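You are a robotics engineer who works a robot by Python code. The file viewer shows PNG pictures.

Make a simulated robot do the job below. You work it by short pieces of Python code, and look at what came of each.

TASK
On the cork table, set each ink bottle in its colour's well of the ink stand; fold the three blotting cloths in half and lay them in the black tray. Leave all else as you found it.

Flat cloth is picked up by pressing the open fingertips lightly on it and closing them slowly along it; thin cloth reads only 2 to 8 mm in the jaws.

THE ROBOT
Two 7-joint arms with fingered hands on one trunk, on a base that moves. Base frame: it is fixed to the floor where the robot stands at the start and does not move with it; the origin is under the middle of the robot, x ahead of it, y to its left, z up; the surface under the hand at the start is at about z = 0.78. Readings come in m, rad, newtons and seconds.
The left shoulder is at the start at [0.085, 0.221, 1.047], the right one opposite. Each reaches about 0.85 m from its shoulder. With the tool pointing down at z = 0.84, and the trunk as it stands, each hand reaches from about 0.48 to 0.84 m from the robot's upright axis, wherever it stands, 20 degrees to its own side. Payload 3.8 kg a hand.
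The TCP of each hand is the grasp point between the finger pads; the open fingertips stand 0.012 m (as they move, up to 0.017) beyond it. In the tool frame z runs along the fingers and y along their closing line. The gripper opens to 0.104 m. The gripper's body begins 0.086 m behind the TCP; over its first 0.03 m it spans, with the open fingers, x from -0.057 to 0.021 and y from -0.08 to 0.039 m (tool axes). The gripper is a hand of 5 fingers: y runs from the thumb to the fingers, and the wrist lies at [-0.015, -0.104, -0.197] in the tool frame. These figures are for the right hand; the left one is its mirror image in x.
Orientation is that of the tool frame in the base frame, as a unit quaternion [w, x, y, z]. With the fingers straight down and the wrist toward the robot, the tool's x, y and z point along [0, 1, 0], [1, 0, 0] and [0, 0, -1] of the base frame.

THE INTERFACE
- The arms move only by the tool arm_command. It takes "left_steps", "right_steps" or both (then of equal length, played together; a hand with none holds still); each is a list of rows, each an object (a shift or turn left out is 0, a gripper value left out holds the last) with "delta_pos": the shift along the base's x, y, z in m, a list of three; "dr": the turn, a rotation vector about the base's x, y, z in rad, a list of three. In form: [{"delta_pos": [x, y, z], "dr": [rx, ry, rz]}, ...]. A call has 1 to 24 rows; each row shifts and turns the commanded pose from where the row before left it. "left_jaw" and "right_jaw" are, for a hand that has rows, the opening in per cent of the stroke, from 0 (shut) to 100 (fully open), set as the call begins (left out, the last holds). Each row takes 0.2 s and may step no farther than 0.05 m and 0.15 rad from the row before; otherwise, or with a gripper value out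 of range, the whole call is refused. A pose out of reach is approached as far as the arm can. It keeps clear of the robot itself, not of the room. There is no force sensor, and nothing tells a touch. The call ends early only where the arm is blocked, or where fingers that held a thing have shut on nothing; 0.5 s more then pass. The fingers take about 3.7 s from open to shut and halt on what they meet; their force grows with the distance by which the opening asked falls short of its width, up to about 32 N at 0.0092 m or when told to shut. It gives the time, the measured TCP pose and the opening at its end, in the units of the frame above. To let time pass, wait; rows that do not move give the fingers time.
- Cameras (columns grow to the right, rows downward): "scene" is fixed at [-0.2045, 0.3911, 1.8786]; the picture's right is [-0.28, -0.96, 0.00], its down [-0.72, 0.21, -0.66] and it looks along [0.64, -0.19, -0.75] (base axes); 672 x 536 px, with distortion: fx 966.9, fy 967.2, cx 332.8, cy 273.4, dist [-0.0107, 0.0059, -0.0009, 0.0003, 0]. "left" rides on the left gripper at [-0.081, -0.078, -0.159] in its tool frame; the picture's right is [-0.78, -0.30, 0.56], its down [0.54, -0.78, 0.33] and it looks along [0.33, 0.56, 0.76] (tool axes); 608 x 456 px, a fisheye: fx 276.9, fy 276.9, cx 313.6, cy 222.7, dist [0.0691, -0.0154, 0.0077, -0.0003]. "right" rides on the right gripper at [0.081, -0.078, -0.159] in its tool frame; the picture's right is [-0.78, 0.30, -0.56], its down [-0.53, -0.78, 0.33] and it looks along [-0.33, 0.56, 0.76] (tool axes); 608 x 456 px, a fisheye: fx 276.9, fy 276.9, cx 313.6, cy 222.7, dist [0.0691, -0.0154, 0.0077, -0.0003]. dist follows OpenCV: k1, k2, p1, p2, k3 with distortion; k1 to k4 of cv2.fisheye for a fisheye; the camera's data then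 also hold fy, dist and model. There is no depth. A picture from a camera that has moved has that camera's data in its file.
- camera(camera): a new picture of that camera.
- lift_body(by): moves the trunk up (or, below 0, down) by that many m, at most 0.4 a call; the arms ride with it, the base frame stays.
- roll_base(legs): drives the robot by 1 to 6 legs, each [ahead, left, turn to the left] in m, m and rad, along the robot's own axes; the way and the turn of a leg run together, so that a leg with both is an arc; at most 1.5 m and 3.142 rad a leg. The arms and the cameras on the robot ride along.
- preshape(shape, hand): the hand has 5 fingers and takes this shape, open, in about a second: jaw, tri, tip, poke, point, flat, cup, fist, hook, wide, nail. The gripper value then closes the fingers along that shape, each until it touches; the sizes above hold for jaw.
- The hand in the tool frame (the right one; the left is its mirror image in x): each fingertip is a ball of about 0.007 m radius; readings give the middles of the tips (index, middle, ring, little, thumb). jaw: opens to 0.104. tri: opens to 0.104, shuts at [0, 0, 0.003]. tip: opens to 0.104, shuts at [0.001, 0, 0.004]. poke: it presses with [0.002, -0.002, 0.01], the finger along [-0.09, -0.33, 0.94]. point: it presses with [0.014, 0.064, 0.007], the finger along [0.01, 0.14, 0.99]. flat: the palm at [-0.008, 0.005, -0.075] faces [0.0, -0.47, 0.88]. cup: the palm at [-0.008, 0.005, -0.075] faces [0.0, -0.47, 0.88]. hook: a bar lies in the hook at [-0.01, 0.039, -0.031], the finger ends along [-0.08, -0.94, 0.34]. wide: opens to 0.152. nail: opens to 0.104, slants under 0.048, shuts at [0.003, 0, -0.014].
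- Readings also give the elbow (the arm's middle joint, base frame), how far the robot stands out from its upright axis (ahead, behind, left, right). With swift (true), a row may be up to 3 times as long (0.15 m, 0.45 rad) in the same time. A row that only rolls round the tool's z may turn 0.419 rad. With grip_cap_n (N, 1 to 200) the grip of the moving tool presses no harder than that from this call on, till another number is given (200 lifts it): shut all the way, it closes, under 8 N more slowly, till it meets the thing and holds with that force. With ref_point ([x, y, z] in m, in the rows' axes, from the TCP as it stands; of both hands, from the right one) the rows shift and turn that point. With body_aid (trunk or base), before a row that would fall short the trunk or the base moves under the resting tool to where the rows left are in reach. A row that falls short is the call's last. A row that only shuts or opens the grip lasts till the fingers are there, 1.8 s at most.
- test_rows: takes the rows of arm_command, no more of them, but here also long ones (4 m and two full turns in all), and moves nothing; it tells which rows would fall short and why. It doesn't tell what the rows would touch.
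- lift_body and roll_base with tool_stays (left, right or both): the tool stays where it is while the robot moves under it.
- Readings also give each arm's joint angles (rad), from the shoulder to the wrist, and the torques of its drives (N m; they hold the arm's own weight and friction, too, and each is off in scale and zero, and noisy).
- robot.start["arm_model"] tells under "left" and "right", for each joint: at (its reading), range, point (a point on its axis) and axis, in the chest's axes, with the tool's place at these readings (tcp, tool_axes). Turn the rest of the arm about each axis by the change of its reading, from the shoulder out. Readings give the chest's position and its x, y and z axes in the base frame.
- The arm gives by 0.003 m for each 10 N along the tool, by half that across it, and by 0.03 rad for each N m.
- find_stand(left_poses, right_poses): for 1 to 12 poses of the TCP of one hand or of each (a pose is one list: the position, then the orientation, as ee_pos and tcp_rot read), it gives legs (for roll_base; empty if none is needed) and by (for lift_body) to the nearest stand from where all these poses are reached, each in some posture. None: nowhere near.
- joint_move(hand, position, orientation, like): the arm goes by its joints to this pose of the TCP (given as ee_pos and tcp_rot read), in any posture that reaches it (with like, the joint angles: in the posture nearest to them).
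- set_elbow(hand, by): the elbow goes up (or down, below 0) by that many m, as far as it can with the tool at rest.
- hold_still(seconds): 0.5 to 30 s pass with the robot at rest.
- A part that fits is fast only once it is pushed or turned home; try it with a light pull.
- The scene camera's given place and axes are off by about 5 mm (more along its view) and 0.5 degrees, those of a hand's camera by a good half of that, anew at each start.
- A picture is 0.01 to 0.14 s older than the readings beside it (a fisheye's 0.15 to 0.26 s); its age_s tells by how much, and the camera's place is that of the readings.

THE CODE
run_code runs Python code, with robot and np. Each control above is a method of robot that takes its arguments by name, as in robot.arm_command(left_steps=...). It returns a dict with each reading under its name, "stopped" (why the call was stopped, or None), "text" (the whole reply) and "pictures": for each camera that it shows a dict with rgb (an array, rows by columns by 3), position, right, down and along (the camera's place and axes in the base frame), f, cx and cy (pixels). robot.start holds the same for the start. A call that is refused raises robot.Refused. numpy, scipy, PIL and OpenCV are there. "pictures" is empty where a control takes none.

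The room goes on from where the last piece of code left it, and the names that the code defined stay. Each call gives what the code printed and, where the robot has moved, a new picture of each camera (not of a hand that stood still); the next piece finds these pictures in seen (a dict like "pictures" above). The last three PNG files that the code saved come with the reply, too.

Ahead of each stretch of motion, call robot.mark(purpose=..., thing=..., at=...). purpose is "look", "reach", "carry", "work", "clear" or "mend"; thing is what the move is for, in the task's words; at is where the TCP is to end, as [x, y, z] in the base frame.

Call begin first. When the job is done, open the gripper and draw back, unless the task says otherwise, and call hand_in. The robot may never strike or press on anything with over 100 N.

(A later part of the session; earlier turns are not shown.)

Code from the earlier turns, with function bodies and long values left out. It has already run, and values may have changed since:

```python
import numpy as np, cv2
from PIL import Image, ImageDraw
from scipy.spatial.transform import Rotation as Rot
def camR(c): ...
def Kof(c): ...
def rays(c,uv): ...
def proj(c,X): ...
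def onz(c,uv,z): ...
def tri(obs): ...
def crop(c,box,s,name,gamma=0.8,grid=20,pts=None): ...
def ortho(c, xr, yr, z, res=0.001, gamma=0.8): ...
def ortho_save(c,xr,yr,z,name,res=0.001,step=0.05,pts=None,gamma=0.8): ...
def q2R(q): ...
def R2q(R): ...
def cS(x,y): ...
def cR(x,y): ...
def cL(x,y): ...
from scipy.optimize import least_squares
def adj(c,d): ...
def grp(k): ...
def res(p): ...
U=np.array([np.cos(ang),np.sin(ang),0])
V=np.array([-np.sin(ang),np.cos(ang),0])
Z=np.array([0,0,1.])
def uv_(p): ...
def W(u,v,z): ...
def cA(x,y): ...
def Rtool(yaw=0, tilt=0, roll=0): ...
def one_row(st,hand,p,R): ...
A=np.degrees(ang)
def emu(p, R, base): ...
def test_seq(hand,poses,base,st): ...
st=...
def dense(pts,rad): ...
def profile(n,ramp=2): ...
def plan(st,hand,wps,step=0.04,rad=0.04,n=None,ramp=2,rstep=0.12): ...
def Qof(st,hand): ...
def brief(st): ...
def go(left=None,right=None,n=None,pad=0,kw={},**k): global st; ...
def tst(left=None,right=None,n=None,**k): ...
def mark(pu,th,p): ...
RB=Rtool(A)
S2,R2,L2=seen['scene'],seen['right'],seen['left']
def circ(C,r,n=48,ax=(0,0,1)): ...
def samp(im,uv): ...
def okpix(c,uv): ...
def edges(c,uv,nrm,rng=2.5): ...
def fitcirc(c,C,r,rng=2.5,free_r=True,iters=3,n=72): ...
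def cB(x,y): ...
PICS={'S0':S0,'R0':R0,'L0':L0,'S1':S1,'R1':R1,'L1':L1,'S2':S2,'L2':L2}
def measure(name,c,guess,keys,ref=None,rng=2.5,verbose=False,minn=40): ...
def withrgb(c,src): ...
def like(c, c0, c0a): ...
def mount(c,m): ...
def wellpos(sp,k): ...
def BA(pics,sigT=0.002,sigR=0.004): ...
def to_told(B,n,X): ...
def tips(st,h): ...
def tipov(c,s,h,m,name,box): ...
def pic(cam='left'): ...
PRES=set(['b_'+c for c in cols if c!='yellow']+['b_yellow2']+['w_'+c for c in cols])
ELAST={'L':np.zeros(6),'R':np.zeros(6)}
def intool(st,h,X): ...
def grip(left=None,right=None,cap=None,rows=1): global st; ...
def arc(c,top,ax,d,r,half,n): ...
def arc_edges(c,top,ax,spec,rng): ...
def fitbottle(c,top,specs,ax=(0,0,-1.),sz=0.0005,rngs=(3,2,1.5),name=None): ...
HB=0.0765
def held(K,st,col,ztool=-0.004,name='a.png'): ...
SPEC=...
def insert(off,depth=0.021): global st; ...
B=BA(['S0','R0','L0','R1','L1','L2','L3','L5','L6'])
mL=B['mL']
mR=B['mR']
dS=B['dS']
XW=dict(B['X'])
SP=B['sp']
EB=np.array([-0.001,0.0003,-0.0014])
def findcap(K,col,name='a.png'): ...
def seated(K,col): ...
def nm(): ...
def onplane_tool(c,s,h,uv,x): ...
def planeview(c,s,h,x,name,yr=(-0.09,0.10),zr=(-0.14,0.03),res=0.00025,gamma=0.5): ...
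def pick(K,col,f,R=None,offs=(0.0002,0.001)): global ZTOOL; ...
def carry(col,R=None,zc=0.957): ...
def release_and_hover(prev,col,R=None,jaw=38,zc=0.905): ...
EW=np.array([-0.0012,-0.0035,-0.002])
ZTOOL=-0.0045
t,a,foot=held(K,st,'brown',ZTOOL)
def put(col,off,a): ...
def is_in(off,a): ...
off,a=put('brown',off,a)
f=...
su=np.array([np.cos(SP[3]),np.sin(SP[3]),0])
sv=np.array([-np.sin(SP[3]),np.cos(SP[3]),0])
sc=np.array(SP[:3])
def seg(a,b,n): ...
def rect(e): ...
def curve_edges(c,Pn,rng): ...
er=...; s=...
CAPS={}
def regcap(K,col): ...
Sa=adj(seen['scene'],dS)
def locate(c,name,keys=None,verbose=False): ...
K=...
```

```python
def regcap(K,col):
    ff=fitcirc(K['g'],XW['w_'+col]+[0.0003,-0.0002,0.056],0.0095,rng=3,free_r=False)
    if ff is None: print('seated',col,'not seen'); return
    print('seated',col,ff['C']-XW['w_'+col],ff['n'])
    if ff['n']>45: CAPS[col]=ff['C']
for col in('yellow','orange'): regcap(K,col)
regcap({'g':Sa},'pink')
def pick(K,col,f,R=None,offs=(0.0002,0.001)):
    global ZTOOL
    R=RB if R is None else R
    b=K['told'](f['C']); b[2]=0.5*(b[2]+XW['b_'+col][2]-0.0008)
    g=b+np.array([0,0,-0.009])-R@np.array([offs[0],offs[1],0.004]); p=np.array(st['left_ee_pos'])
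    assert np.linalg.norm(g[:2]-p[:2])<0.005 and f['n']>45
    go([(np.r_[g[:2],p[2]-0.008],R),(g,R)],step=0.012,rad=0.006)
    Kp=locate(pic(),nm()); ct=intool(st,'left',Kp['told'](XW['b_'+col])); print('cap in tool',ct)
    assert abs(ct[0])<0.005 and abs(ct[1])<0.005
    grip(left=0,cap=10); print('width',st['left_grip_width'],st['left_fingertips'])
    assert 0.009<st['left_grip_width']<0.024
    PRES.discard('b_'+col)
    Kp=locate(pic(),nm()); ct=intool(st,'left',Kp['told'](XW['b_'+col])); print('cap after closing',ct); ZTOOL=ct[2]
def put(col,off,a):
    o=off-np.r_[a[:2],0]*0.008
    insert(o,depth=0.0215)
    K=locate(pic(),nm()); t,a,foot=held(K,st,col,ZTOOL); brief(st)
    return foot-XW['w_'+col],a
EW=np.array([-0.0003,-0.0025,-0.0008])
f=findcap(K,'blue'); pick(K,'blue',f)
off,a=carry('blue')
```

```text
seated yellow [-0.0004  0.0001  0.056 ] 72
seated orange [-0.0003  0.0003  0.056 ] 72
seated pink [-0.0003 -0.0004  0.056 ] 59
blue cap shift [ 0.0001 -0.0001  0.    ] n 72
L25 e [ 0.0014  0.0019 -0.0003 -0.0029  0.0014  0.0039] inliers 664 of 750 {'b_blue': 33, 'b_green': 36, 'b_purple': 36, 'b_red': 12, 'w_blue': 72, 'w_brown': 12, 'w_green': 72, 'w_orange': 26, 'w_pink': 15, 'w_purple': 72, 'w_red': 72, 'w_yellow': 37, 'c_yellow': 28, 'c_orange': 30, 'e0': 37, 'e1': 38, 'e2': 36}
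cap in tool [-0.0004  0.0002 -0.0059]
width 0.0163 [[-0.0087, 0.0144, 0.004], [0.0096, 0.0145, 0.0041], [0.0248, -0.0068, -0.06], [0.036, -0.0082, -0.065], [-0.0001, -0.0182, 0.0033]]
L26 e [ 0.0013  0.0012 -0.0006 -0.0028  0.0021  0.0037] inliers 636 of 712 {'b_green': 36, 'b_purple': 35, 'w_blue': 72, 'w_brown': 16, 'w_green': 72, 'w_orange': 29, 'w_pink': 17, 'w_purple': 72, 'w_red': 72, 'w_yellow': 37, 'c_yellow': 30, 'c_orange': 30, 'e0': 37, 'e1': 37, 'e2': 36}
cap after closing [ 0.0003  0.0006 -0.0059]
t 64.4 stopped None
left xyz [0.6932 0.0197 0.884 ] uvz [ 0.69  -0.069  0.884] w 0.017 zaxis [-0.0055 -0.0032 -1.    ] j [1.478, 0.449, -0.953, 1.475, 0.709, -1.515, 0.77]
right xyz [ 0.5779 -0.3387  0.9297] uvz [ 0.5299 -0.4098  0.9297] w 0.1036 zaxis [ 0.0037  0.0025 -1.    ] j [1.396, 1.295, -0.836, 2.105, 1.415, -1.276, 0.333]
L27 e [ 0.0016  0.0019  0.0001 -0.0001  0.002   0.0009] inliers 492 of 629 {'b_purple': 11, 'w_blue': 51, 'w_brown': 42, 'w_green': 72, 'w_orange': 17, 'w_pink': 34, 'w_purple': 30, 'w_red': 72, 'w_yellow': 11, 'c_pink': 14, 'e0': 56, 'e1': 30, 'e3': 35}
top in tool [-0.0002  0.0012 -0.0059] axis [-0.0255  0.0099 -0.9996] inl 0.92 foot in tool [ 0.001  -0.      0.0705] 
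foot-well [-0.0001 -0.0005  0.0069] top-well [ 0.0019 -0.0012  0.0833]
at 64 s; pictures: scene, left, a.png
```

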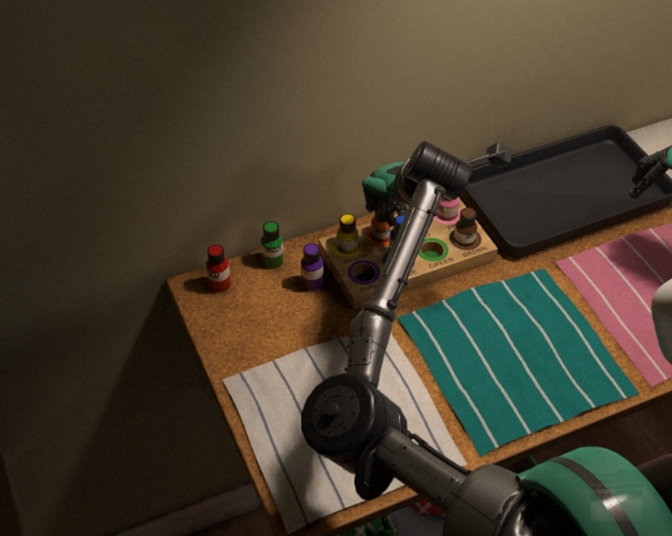

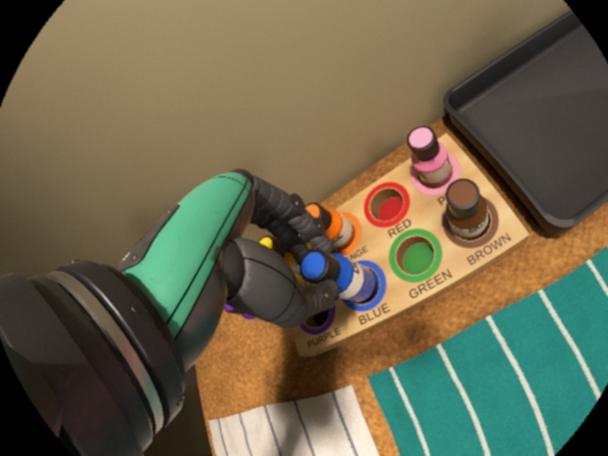

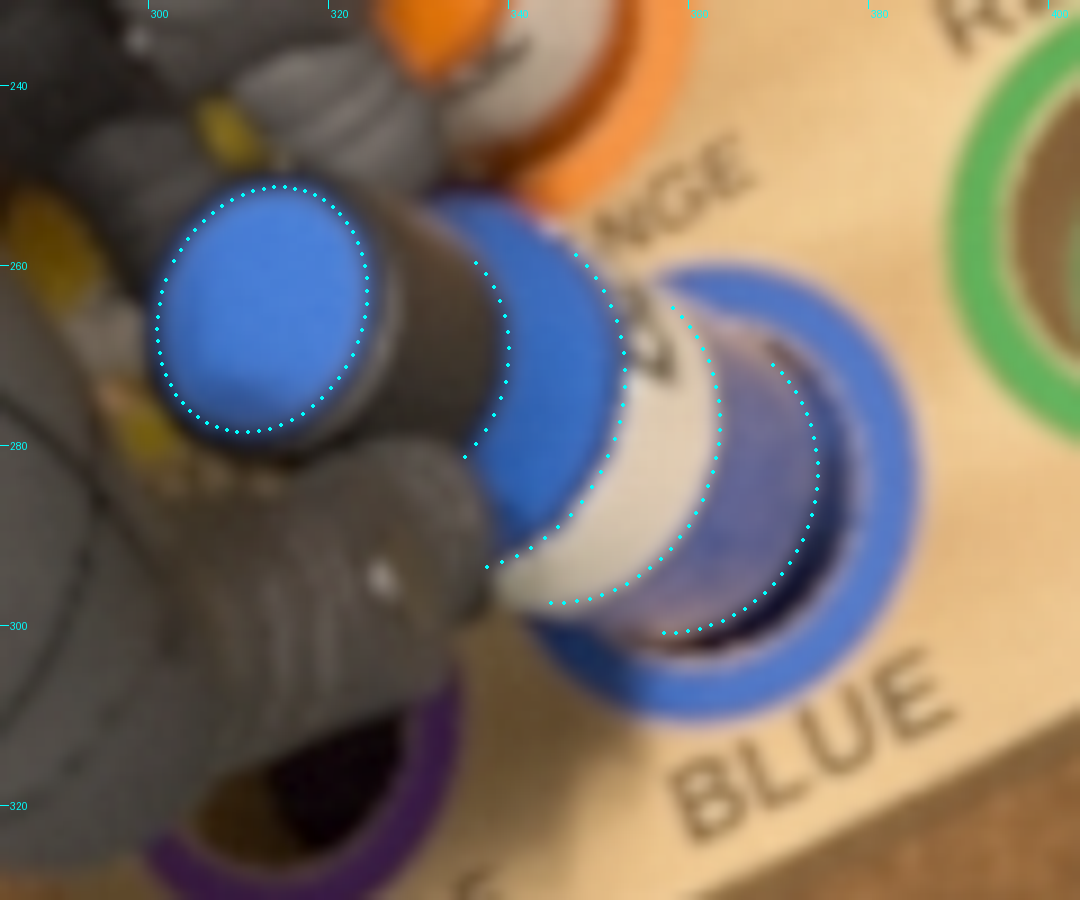

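```python
K27=locate(PICS['L27'],'L27'); regcap(K27,'brown'); regcap(K27,'pink')
off,a=put('blue',off,a)
if is_in(off,a):
    EB=np.array([-0.001,-0.0008,-0.0003])
    release_and_hover('blue','purple')
    K=locate(pic(),nm()); f=findcap(K,'purple'); regcap(K,'blue')
```

```text
L27 e [ 0.0016  0.0019  0.0001 -0.0001  0.002   0.0009] inliers 492 of 629 {'b_purple': 11, 'w_blue': 51, 'w_brown': 42, 'w_green': 72, 'w_orange': 17, 'w_pink': 34, 'w_purple': 30, 'w_red': 72, 'w_yellow': 11, 'c_pink': 14, 'e0': 56, 'e1': 30, 'e3': 35}
seated brown [0.0021 0.0001 0.056 ] 25
seated pink [ 0.0005 -0.0007  0.056 ] 72
L28 e [0.0032 0.0008 0.0019 0.0038 0.0053 0.0023] inliers 481 of 594 {'w_blue': 43, 'w_brown': 39, 'w_green': 71, 'w_orange': 27, 'w_pink': 31, 'w_purple': 30, 'w_red': 72, 'c_pink': 26, 'e0': 51, 'e1': 31, 'e2': 10, 'e3': 36}
top in tool [-0.      0.0009 -0.0059] axis [-0.0332  0.0138 -0.9994] inl 0.85 foot in tool [ 0.0012 -0.0006  0.0705] 
foot-well [ 0.      0.0009 -0.0199] top-well [ 0.0025 -0.0002  0.0565]
t 66.0 stopped None
left xyz [0.6932 0.021  0.8552] uvz [ 0.6902 -0.0677  0.8552] w 0.017 zaxis [-0.0055 -0.0032 -1.    ] j [1.426, 0.459, -0.967, 1.482, 0.679, -1.47, 0.782]
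right xyz [ 0.5779 -0.3387  0.9297] uvz [ 0.5299 -0.4098  0.9297] w 0.1036 zaxis [ 0.0037  0.0025 -1.    ] j [1.396, 1.295, -0.836, 2.105, 1.415, -1.276, 0.333]
t 69.8 stopped None
left xyz [0.7107 0.1522 0.8808] uvz [0.7243 0.0602 0.8808] w 0.0392 zaxis [ 0.004   0.0045 -1.    ] j [1.447, 0.634, -0.855, 1.36, 0.817, -1.374, 0.503]
right xyz [ 0.5778 -0.3388  0.9297] uvz [ 0.5298 -0.4098  0.9297] w 0.1036 zaxis [ 0.0037  0.0025 -1.    ] j [1.395, 1.295, -0.838, 2.105, 1.414, -1.276, 0.333]
L29 e [ 0.0004  0.0036  0.0002 -0.0039 -0.0034  0.002 ] inliers 542 of 717 {'b_purple': 33, 'w_blue': 38, 'w_brown': 18, 'w_green': 49, 'w_orange': 11, 'w_pink': 31, 'w_purple': 72, 'w_red': 72, 'w_yellow': 32, 'c_yellow': 21, 'c_orange': 22, 'c_pink': 17, 'e0': 40, 'e1': 38, 'e2': 35}
purple cap shift [-0.     -0.0002  0.    ] n 72
seated blue [ 0.0013 -0.0001  0.056 ] 27
at 70 s; pictures: scene, left, a.png
```

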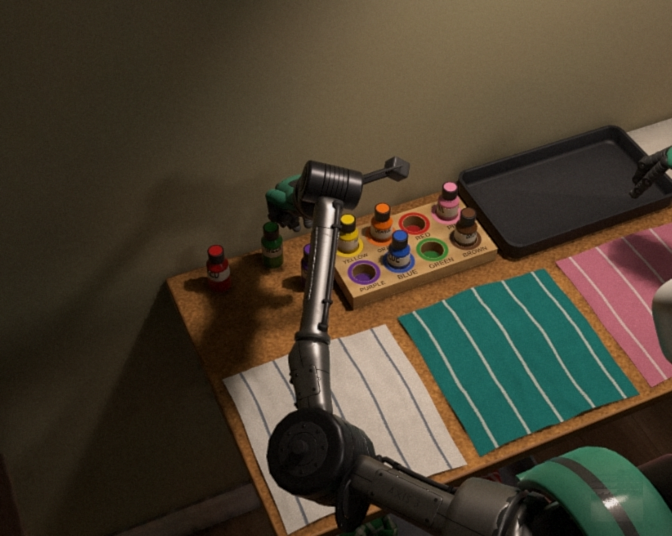

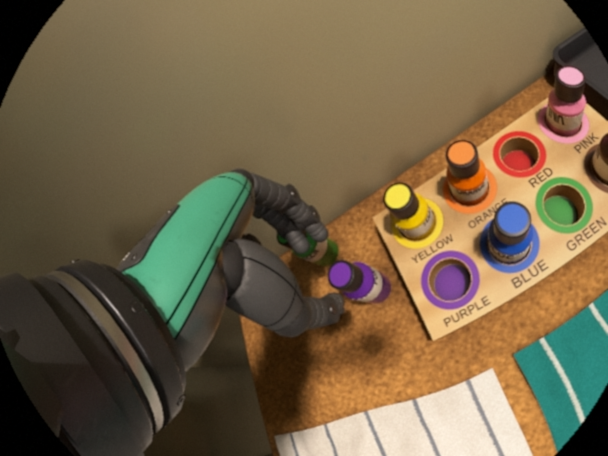

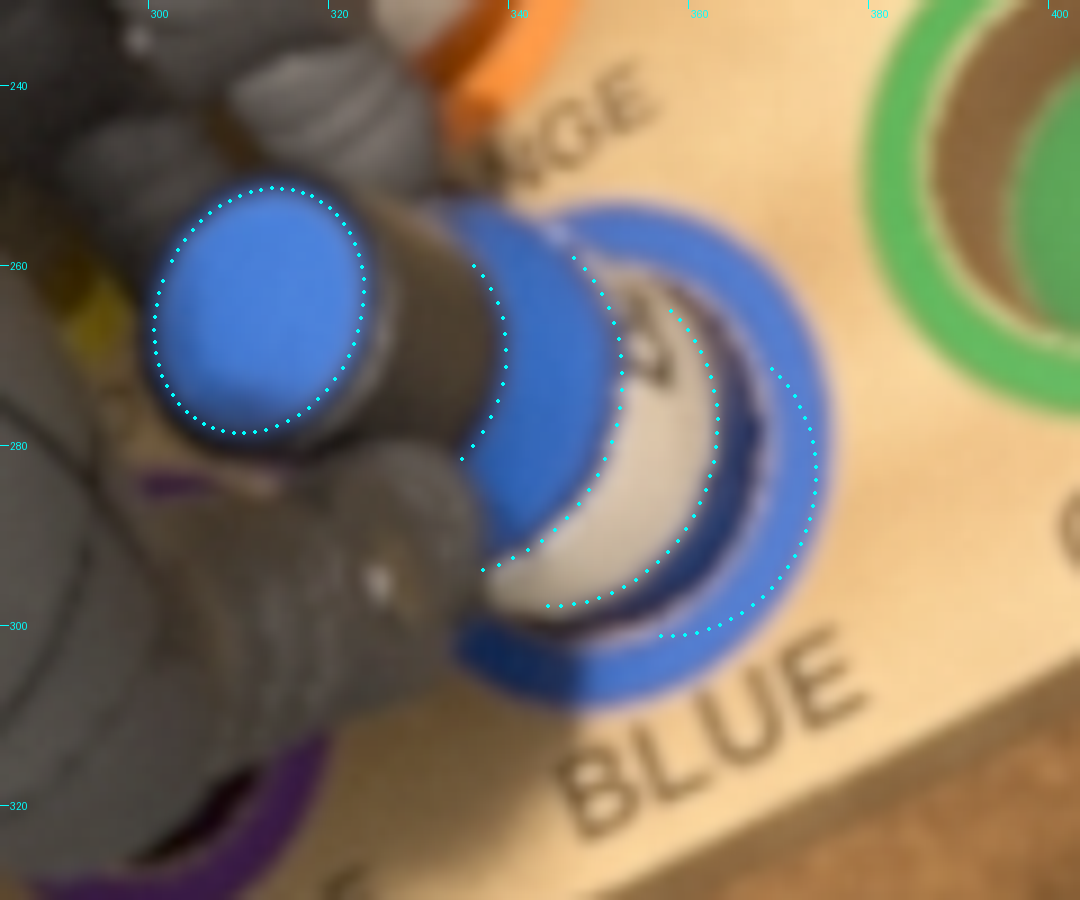

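```python
K=locate(PICS['L29'],'L29'); f=findcap(K,'purple')
pick(K,'purple',f)
off,a=carry('purple',zc=0.915)
```

```text
L29 e [ 0.0004  0.0036  0.0002 -0.0039 -0.0034  0.002 ] inliers 542 of 717 {'b_purple': 33, 'w_blue': 38, 'w_brown': 18, 'w_green': 49, 'w_orange': 11, 'w_pink': 31, 'w_purple': 72, 'w_red': 72, 'w_yellow': 32, 'c_yellow': 21, 'c_orange': 22, 'c_pink': 17, 'e0': 40, 'e1': 38, 'e2': 35}
purple cap shift [-0.     -0.0002  0.    ] n 72
L30 e [ 0.0003  0.0024  0.0019 -0.0014 -0.0034  0.002 ] inliers 533 of 729 {'b_green': 20, 'b_purple': 36, 'b_red': 11, 'w_blue': 28, 'w_brown': 13, 'w_green': 42, 'w_pink': 31, 'w_purple': 67, 'w_red': 68, 'w_yellow': 31, 'c_yellow': 20, 'c_orange': 23, 'c_pink': 16, 'e0': 39, 'e1': 41, 'e2': 36}
cap in tool [ 0.0017  0.0015 -0.0032]
width 0.0152 [[-0.0088, 0.0119, 0.0041], [0.0091, 0.0151, 0.003], [0.0248, -0.0068, -0.0613], [0.036, -0.0077, -0.0657], [0.0, -0.0186, 0.0029]]
L31 e [ 0.0006  0.0023 -0.0002 -0.0014 -0.0031  0.0024] inliers 473 of 694 {'b_green': 19, 'w_blue': 25, 'w_brown': 11, 'w_green': 41, 'w_pink': 33, 'w_purple': 60, 'w_red': 68, 'w_yellow': 27, 'c_yellow': 21, 'c_orange': 25, 'c_pink': 16, 'e0': 38, 'e1': 42, 'e2': 36}
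cap after closing [ 0.0021  0.0014 -0.005 ]
t 74.6 stopped None
left xyz [0.6862 0.0772 0.8845] uvz [ 0.6904 -0.0111  0.8845] w 0.0148 zaxis [-0.0002  0.0028 -1.    ] j [1.436, 0.579, -0.899, 1.525, 0.761, -1.48, 0.686]
right xyz [ 0.5779 -0.3387  0.9297] uvz [ 0.5299 -0.4098  0.9297] w 0.1036 zaxis [ 0.0037  0.0025 -1.    ] j [1.393, 1.295, -0.838, 2.103, 1.414, -1.274, 0.333]
L32 e [0.0023 0.0016 0.0014 0.0018 0.0038 0.0029] inliers 564 of 694 {'w_blue': 49, 'w_brown': 45, 'w_green': 72, 'w_orange': 35, 'w_pink': 30, 'w_purple': 51, 'w_red': 72, 'w_yellow': 36, 'c_pink': 22, 'e0': 60, 'e1': 34, 'e2': 12, 'e3': 29}
top in tool [ 0.0023 -0.0003 -0.005 ] axis [-0.0058  0.0072 -1.    ] inl 0.88 foot in tool [ 0.0025 -0.0004  0.0715] 
foot-well [0.0001 0.0026 0.0077] top-well [0.0006 0.0021 0.0842]
at 75 s; pictures: scene, left, a.png
```

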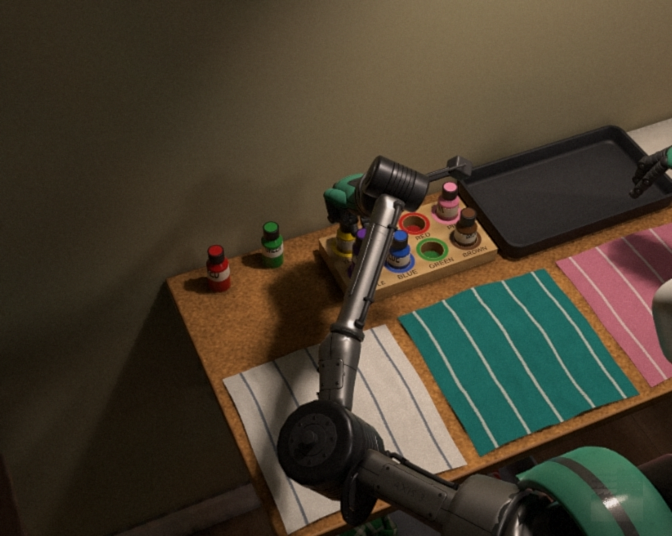

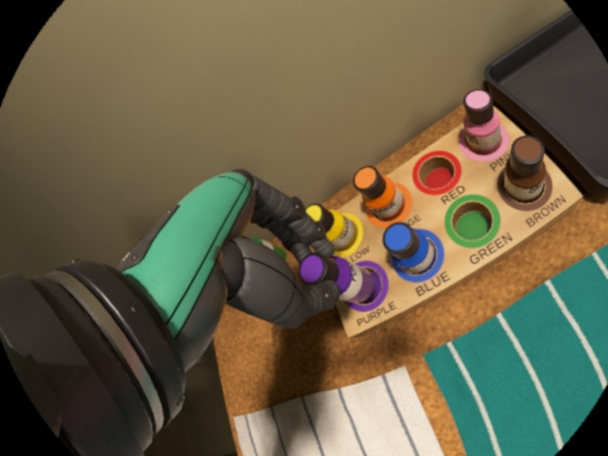

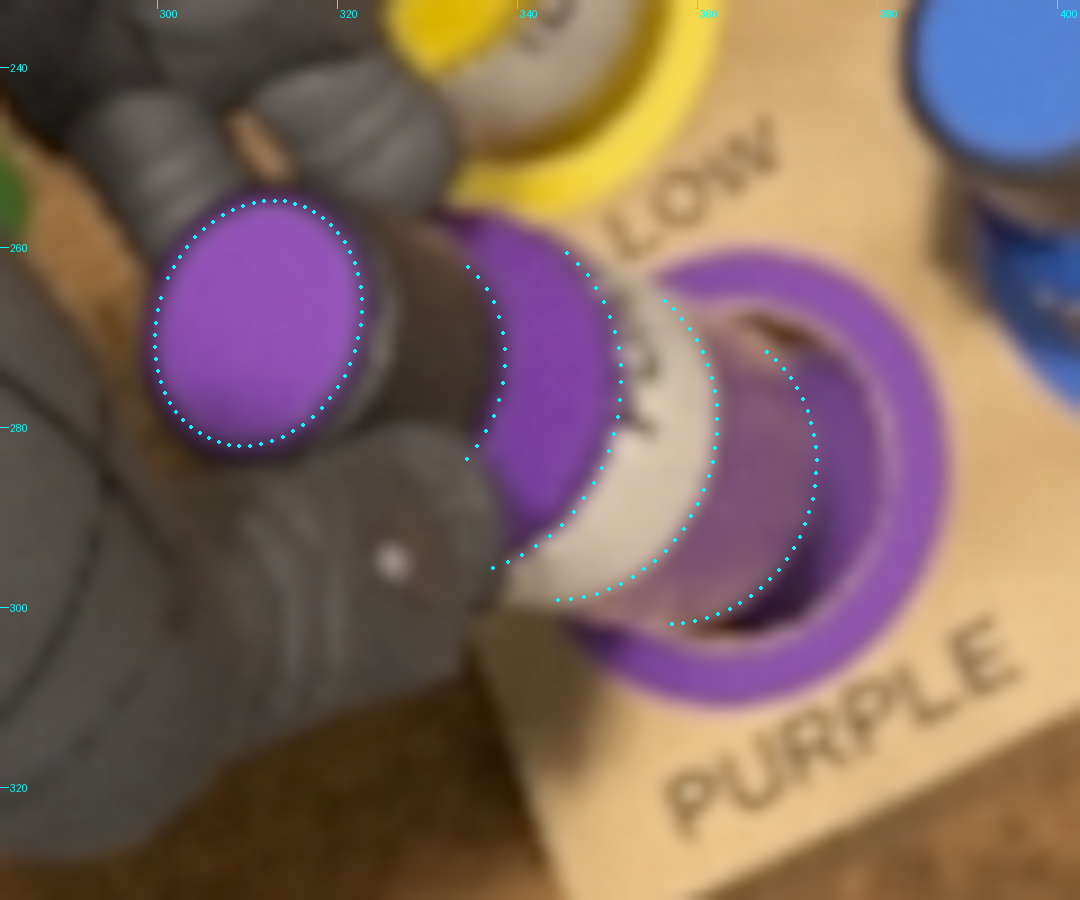

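```python
off,a=put('purple',off,a); print(is_in(off,a))
def wallview(c,u,name,vr=(0.15,0.9),zr=(-0.05,0.25),res=0.001,gamma=0.45):
    vs=np.arange(vr[1],vr[0],-res); zs=np.arange(zr[1],zr[0],-res); Zz,Vv=np.meshgrid(zs,vs,indexing='ij')
    Pn=u*U+Vv.ravel()[:,None]*V+Zz.ravel()[:,None]*Z
    uv=proj(c,Pn).astype(np.float32).reshape(len(zs),len(vs),2)
    return (255*(cv2.remap(c['rgb'],uv[...,0],uv[...,1],cv2.INTER_CUBIC)/255.)**gamma).astype(np.uint8)
c16=adj(mount(PICS['L16'],mL),np.array([0.0008,-0.0002,0.0086,0.0004,0.0023,0.0061]))
ims=[wallview(c,0.835,None) for c in (B['cams']['L0'],c16,adj(S2,dS))]
I=Image.fromarray(np.vstack(ims)); D=ImageDraw.Draw(I,'RGBA')
for j in range(3):
    for z in np.arange(0,0.25,0.05): r=j*300+(0.25-z)*1000; D.line([0,r,750,r],fill=(0,255,255,70)); D.text((2,r),f'{z:.2f}',fill=(0,255,255))
I.save('b.png')
```

```text
L33 e [ 0.0026  0.0016  0.0012 -0.0011  0.0043  0.0014] inliers 529 of 675 {'w_blue': 52, 'w_brown': 39, 'w_green': 54, 'w_orange': 25, 'w_pink': 28, 'w_purple': 51, 'w_red': 72, 'w_yellow': 35, 'c_orange': 10, 'c_pink': 21, 'e0': 60, 'e1': 35, 'e2': 9, 'e3': 27}
top in tool [ 0.0026  0.0003 -0.005 ] axis [-0.0129  0.0059 -0.9999] inl 0.88 foot in tool [ 0.0032 -0.0004  0.0715] 
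foot-well [-0.0003 -0.0002 -0.0207] top-well [ 0.0007 -0.0007  0.0558]
t 76.1 stopped None
left xyz [0.6854 0.0745 0.8565] uvz [ 0.6893 -0.0137  0.8565] w 0.0152 zaxis [ 0.0013  0.0015 -1.    ] j [1.384, 0.585, -0.913, 1.538, 0.728, -1.435, 0.703]
right xyz [ 0.5777 -0.3387  0.9299] uvz [ 0.5297 -0.4097  0.9299] w 0.1036 zaxis [ 0.0037  0.0025 -1.    ] j [1.393, 1.295, -0.838, 2.103, 1.414, -1.274, 0.333]
True
at 76 s; pictures: scene, left, a.png, b.png
```

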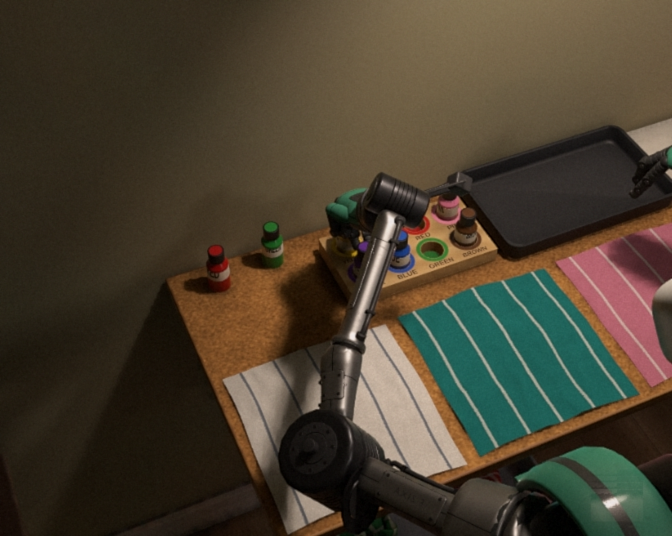

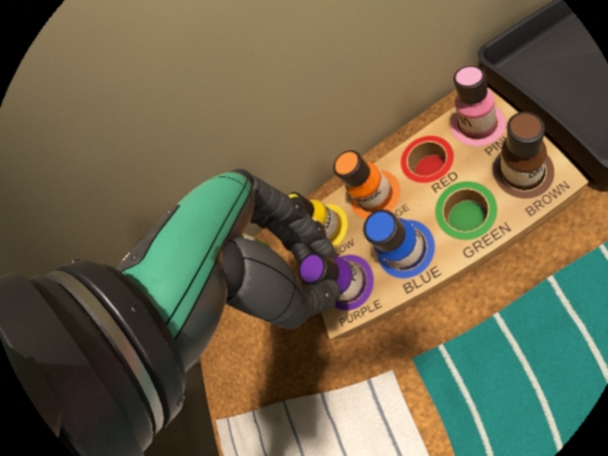

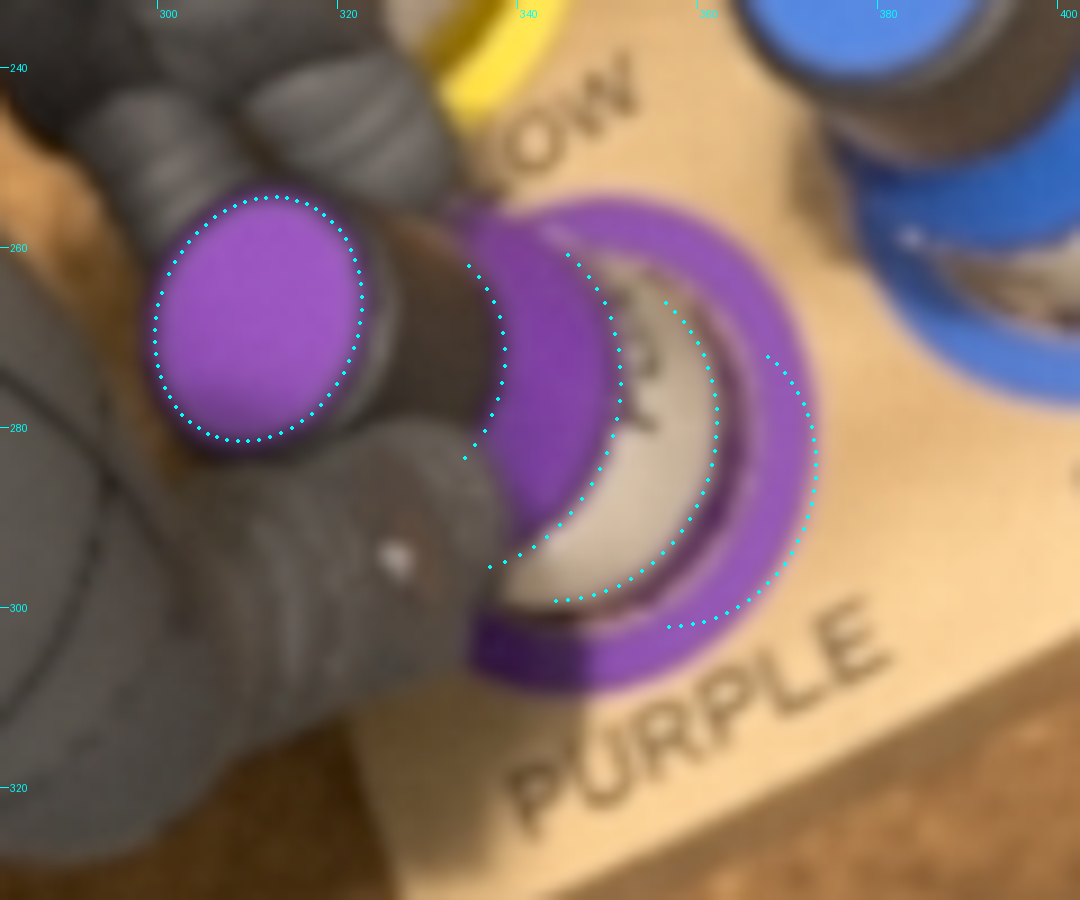

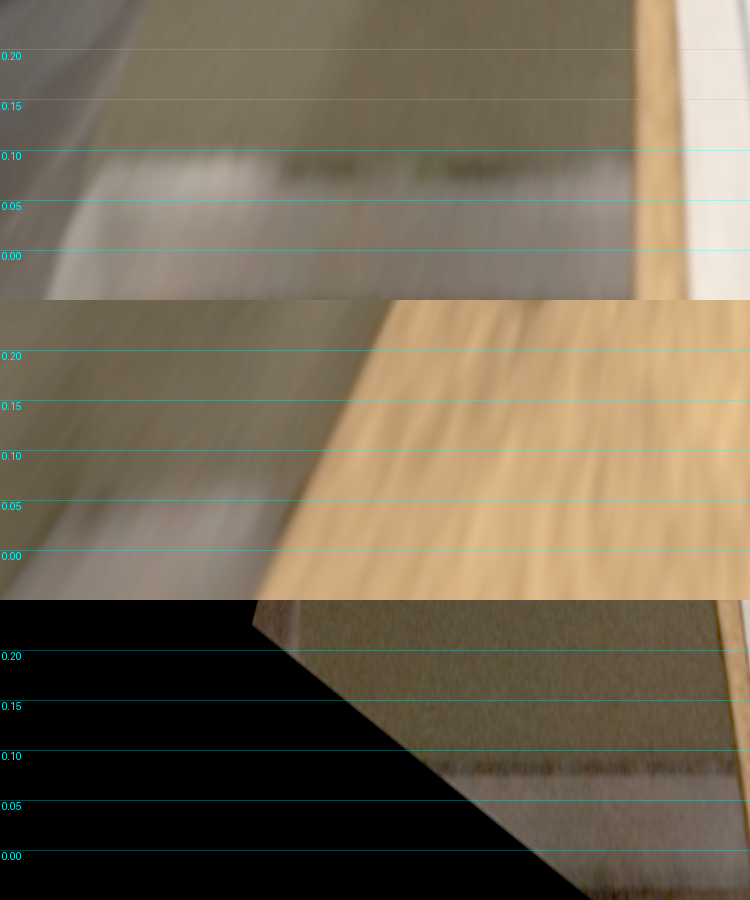

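```python
def Rwall(psi,th): return Rot.from_rotvec(-np.radians(th)*V).as_matrix()@Rtool(A+psi)
HANDPTS=[((-0.009,0.042,-0.033),0.009),((0.009,0.050,-0.032),0.009),((-0.009,0.034,-0.012),0.008),((0.009,0.038,-0.012),0.008),((-0.009,0.027,0.004),0.007),((0.009,0.027,0.004),0.007),((-0.012,0.029,-0.075),0.012),((0.01,0.03,-0.075),0.012),((-0.081,-0.078,-0.159),0.028),((-0.045,-0.104,-0.197),0.04)]
def ext(R): return max((R@np.array(p))@U+r for p,r in HANDPTS)
for ps,th in((0,0),(35,6),(35,8),(45,10),(45,14),(50,14),(40,16),(55,12)): print(ps,th,round(ext(Rwall(ps,th)),4))
print('room',0.833-uv_(XW['b_red'])[0,0],0.833-uv_(XW['b_green'])[0,0])
RR=Rwall(35,7); RG=Rwall(48,14)
for col,R in(('red',RR),('green',RG)):
    b=XW['b_'+col]; w=XW['w_'+col]
    print(col,test_seq('left',[(np.r_[b[:2],.905],R),(np.r_[b[:2],.848],R),(np.r_[b[:2],.957],R),(np.r_[w[:2],.957],R),(np.r_[w[:2],.856],R)],None,st))
```

```text
0 0 0.059
35 6 0.0449
35 8 0.0436
45 10 0.0388
45 14 0.036
50 14 0.0339
40 16 0.0364
55 12 0.0329
room 0.05449029977132225 0.0426487162441227
red every row is in reach
green every row is in reach
at 76 s; pictures: scene
```

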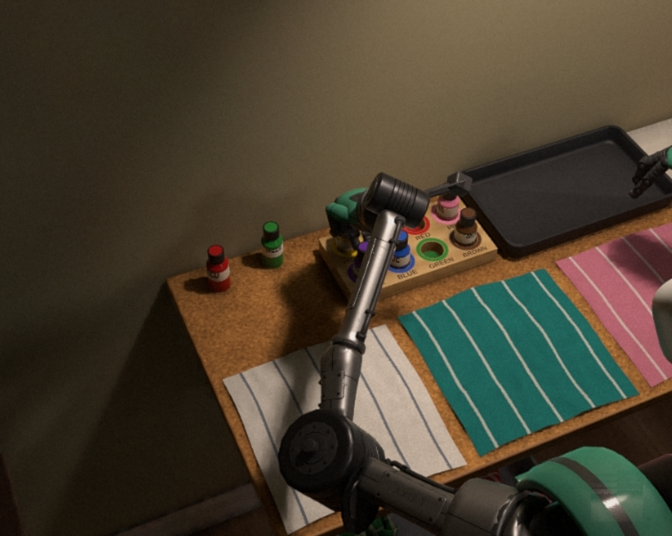

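```python
RR=Rwall(42,7); RG=Rwall(54,13); print(ext(RR),ext(RG))
ok=True
for col,R in(('red',RR),('green',RG)):
    b=XW['b_'+col]; w=XW['w_'+col]
    t=test_seq('left',[(np.r_[b[:2],.905],R),(np.r_[b[:2],.848],R),(np.r_[b[:2],.957],R),(np.r_[w[:2],.957],R),(np.r_[w[:2],.856],R)],None,st); print(col,t); ok&=t.startswith('every')
if ok:
    EB=np.array([-0.0015,-0.001,-0.0003])
    release_and_hover('purple','red',R=RR,jaw=35)
    ELAST['L']=np.array([0.001,0.001,0.0005,0,0,0.003])
    K=locate(pic(),nm()); f=findcap(K,'red'); print(K['told'](f['C']))
```

```text
0.041935031281081794 0.03272540756059867
red every row is in reach
green every row is in reach
t 80.4 stopped None
left xyz [0.7468 0.285  0.8811] uvz [0.7771 0.1873 0.8811] w 0.0366 zaxis [ 0.1254  0.0111 -0.992 ] j [1.524, 0.569, -0.852, 1.021, 0.468, -1.389, 1.009]
right xyz [ 0.5778 -0.3388  0.9297] uvz [ 0.5298 -0.4098  0.9297] w 0.1036 zaxis [ 0.0037  0.0025 -1.    ] j [1.396, 1.295, -0.836, 2.105, 1.415, -1.278, 0.333]
L34 e [ 0.0011  0.0022  0.003   0.0008 -0.0009  0.0034] inliers 117 of 143 {'b_green': 23, 'b_red': 29, 'w_purple': 9, 'w_yellow': 22, 'e1': 10, 'e2': 24}
red cap shift [-0. -0.  0.] n 58
[0.7471 0.2839 0.8499]
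at 80 s; pictures: scene, left
```

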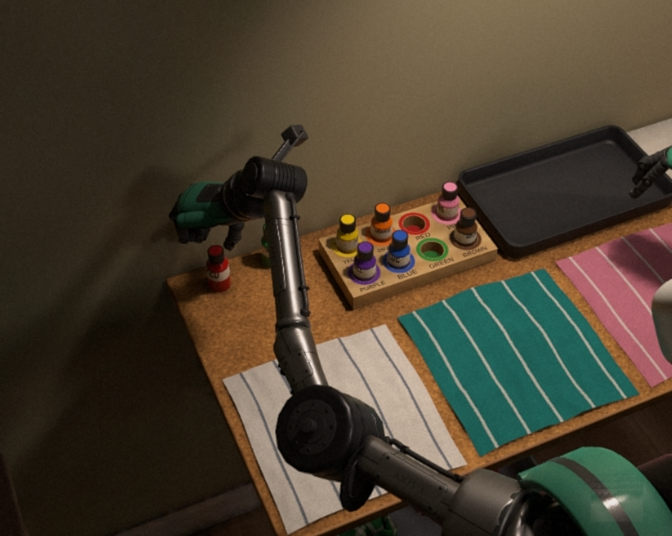

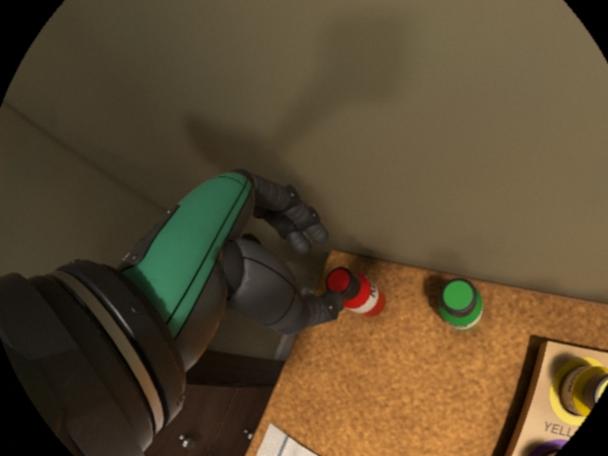

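```python
def pick(K,col,f,R=None,offs=(0.0002,0.001)):
    global ZTOOL,CT
    R=RB if R is None else R
    b=K['told'](f['C']); b[2]=0.5*(b[2]+XW['b_'+col][2]-0.0008)
    g=b+np.array([0,0,-0.009])-R@np.array([offs[0],offs[1],0.004]); p=np.array(st['left_ee_pos'])
    assert np.linalg.norm(g[:2]-p[:2])<0.006 and f['n']>45
    go([(np.r_[g[:2],p[2]-0.008],R),(g,R)],step=0.012,rad=0.006)
    Kp=locate(pic(),nm()); ct=intool(st,'left',Kp['told'](XW['b_'+col]-[0,0,0.009])); print('cap middle in tool',ct)
    assert abs(ct[0])<0.005 and abs(ct[1])<0.005
    grip(left=0,cap=10); print('width',st['left_grip_width'],st['left_fingertips'])
    assert 0.009<st['left_grip_width']<0.024
    PRES.discard('b_'+col)
    Kp=locate(pic(),nm()); CT=intool(st,'left',Kp['told'](XW['b_'+col])); print('cap after closing',CT)
    ZTOOL=-(Qof(st,'left')@CT)[2]
def held(K,st,col,ztool=None,name='a.png',ax=(0,0,-1.)):
    c=K['g']; top=K['world'](np.array(st['left_ee_pos'])+Qof(st,'left')@CT)
    t,a,q=fitbottle(c,top,SPEC,ax=ax,rngs=(4,4,3,2,1.5),name=name); foot=t+a*HB; w=XW['w_'+col]
    print('top in tool',intool(st,'left',K['told'](t)),'axis',a,'inl',round(q,2),'\nfoot-well',foot-w,'top-well',t-w)
    return t,a,foot
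EW=np.array([-0.001,-0.003,-0.0005])
pick(K,'red',f,R=RR)
ELAST['L']=np.array([0.0015,0.002,0.001,0.002,0,0.003])
off,a=carry('red',R=RR)
```

```text
L35 e [ 0.0005  0.0023  0.0034  0.0003 -0.0027  0.003 ] inliers 97 of 115 {'b_green': 25, 'b_red': 31, 'w_yellow': 14, 'e2': 21}
cap middle in tool [-0.      0.001   0.0052]
width 0.0178 [[-0.0098, 0.0154, 0.0033], [0.0078, 0.0165, 0.0039], [0.0248, -0.0071, -0.0588], [0.0354, -0.0082, -0.0658], [0.0005, -0.017, 0.0026]]
L36 e [ 0.001   0.0036  0.0013 -0.0067 -0.0019  0.0029] inliers 79 of 82 {'b_green': 36, 'w_yellow': 16, 'e2': 21}
cap after closing [-0.0007  0.0017 -0.0065]
t 87.4 stopped None
left xyz [ 0.7598 -0.0297  0.8833] uvz [ 0.7498 -0.1265  0.8833] w 0.017 zaxis [ 0.1212  0.0169 -0.9925] j [1.665, -0.014, -1.11, 0.852, 0.394, -1.632, 1.435]
right xyz [ 0.578  -0.3388  0.9296] uvz [ 0.53   -0.4099  0.9296] w 0.1036 zaxis [ 0.0037  0.0025 -1.    ] j [1.395, 1.295, -0.838, 2.105, 1.414, -1.276, 0.333]
L37 e [ 0.0011  0.0038  0.0035 -0.0001 -0.0102  0.0035] inliers 404 of 511 {'w_blue': 40, 'w_brown': 43, 'w_green': 69, 'w_pink': 40, 'w_red': 50, 'c_pink': 9, 'e0': 53, 'e1': 33, 'e3': 35}
top in tool [-0.0014  0.0015 -0.0064] axis [ 0.0027  0.0247 -0.9997] inl 0.8 
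foot-well [0.0028 0.0021 0.0106] top-well [0.0026 0.0003 0.0871]
at 87 s; pictures: scene, left, a.png
```

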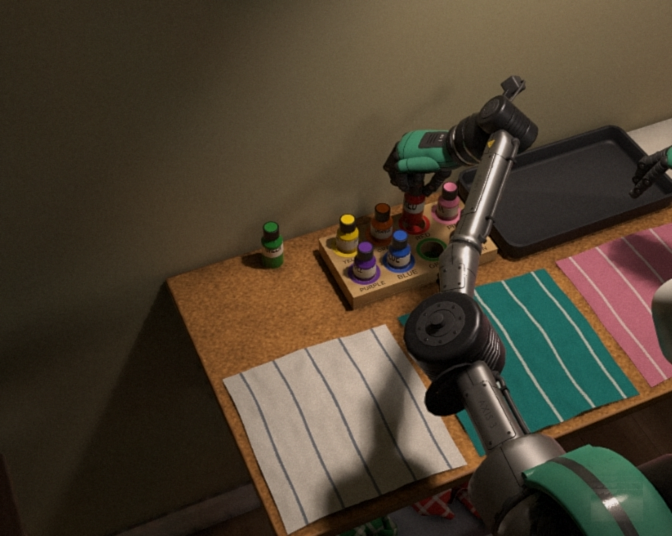

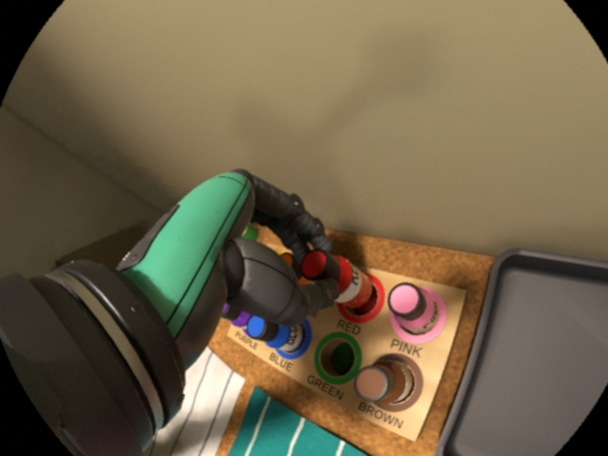

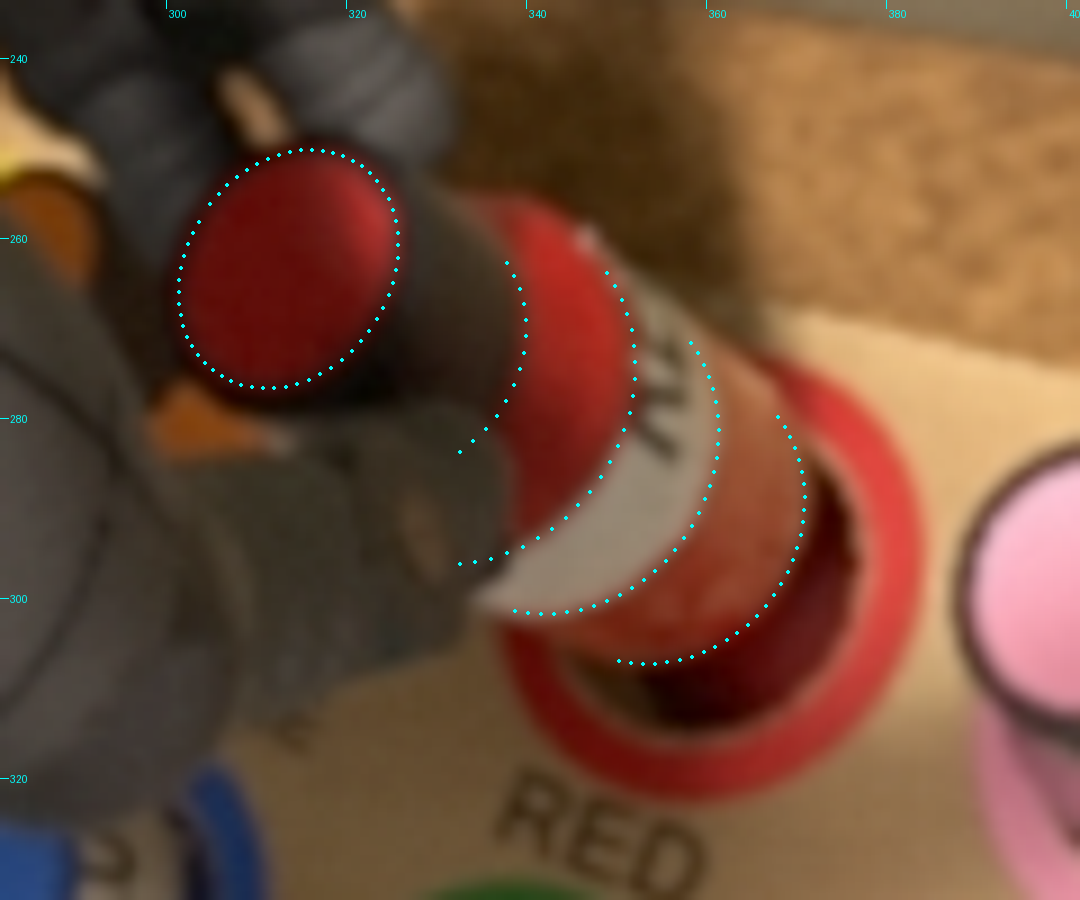

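```python
Sa=adj(seen['scene'],dS); foot=XW['w_red']+off; top=foot-a*HB
pts=np.vstack([proj(Sa,arc(Sa,top,a,d,r,(-90,90),9)) for d,r in((0.0318,0.0157),(0.0516,0.0157),(0.0762,0.0155))]+[proj(Sa,circ(XW['w_red'],0.024,24))])
crop(Sa,(385,170,445,245),14,'a.png',pts=pts,gamma=0.5)
```

```text
at 87 s; pictures: a.png
```

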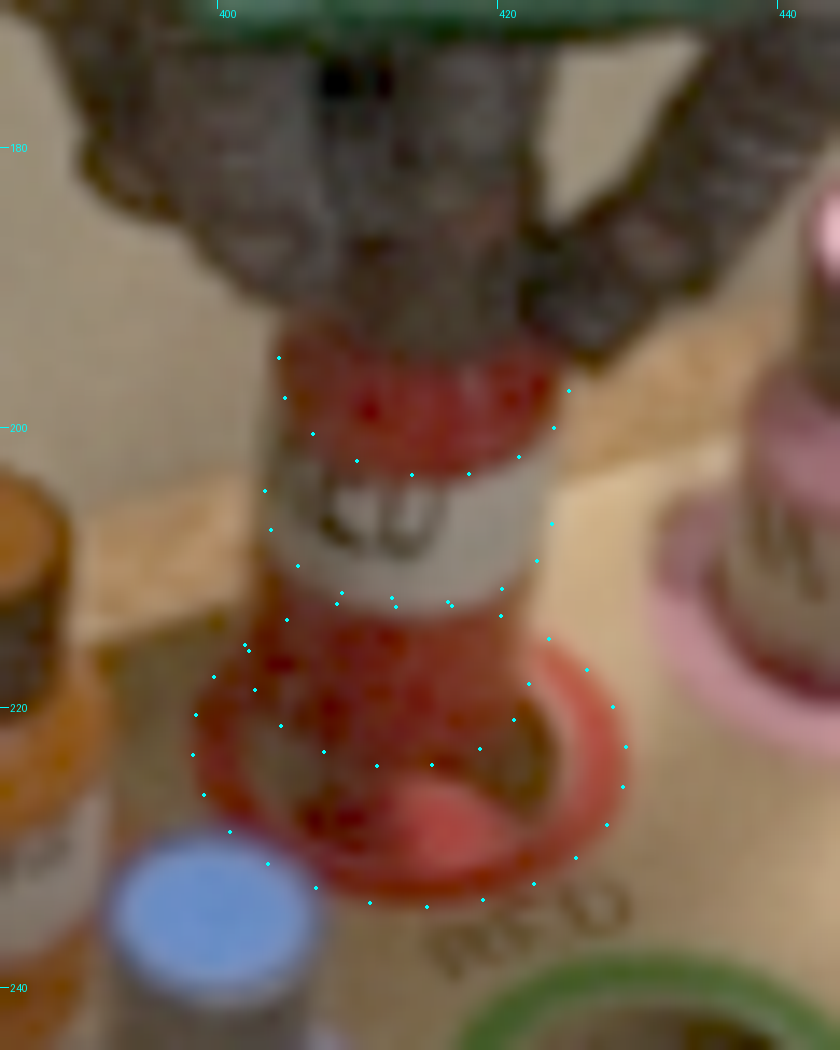

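```python
off,a=put('red',off+[0,0.0006,-0.0008],a)
if is_in(off,a):
    EB=np.array([-0.001,-0.003,-0.001])
    release_and_hover('red','green',R=RG,jaw=35)
    ELAST['L']=np.array([0.001,0.003,0.0015,0,-0.003,0.003])
    K=locate(pic(),nm()); f=findcap(K,'green'); print(K['told'](f['C']))
```

```text
L38 e [ 0.0016  0.0039  0.0035 -0.0011 -0.0093  0.0026] inliers 363 of 486 {'w_blue': 33, 'w_brown': 34, 'w_green': 65, 'w_pink': 34, 'w_red': 39, 'c_pink': 10, 'e0': 55, 'e1': 31, 'e3': 31}
top in tool [-0.0014  0.0017 -0.0064] axis [-0.0049  0.0148 -0.9999] inl 0.82 
foot-well [-0.0002 -0.0006 -0.0201] top-well [ 0.0002 -0.0017  0.0564]
t 89.1 stopped None
left xyz [ 0.7569 -0.0317  0.8528] uvz [ 0.7466 -0.1281  0.8528] w 0.0178 zaxis [ 0.1231  0.0162 -0.9923] j [1.607, -0.005, -1.124, 0.876, 0.368, -1.609, 1.47]
right xyz [ 0.5779 -0.3387  0.9297] uvz [ 0.5299 -0.4098  0.9297] w 0.1036 zaxis [ 0.0037  0.0025 -1.    ] j [1.395, 1.295, -0.838, 2.105, 1.414, -1.276, 0.333]
t 93.5 stopped None
left xyz [0.7702 0.1962 0.8804] uvz [0.789  0.0962 0.8804] w 0.0363 zaxis [ 0.221   0.0292 -0.9748] j [1.588, 0.401, -1.021, 0.99, 0.382, -1.496, 1.415]
right xyz [ 0.5779 -0.3387  0.9297] uvz [ 0.5299 -0.4098  0.9297] w 0.1036 zaxis [ 0.0037  0.0025 -1.    ] j [1.395, 1.295, -0.838, 2.105, 1.414, -1.276, 0.333]
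L39 e [ 0.0009  0.0026  0.003   0.003  -0.0037  0.0024] inliers 162 of 217 {'b_green': 27, 'w_orange': 18, 'w_purple': 17, 'w_yellow': 33, 'e1': 33, 'e2': 29}
green cap shift [ 0.0001 -0.      0.    ] n 55
[0.7701 0.1948 0.8497]
at 93 s; pictures: scene, left, a.png
```

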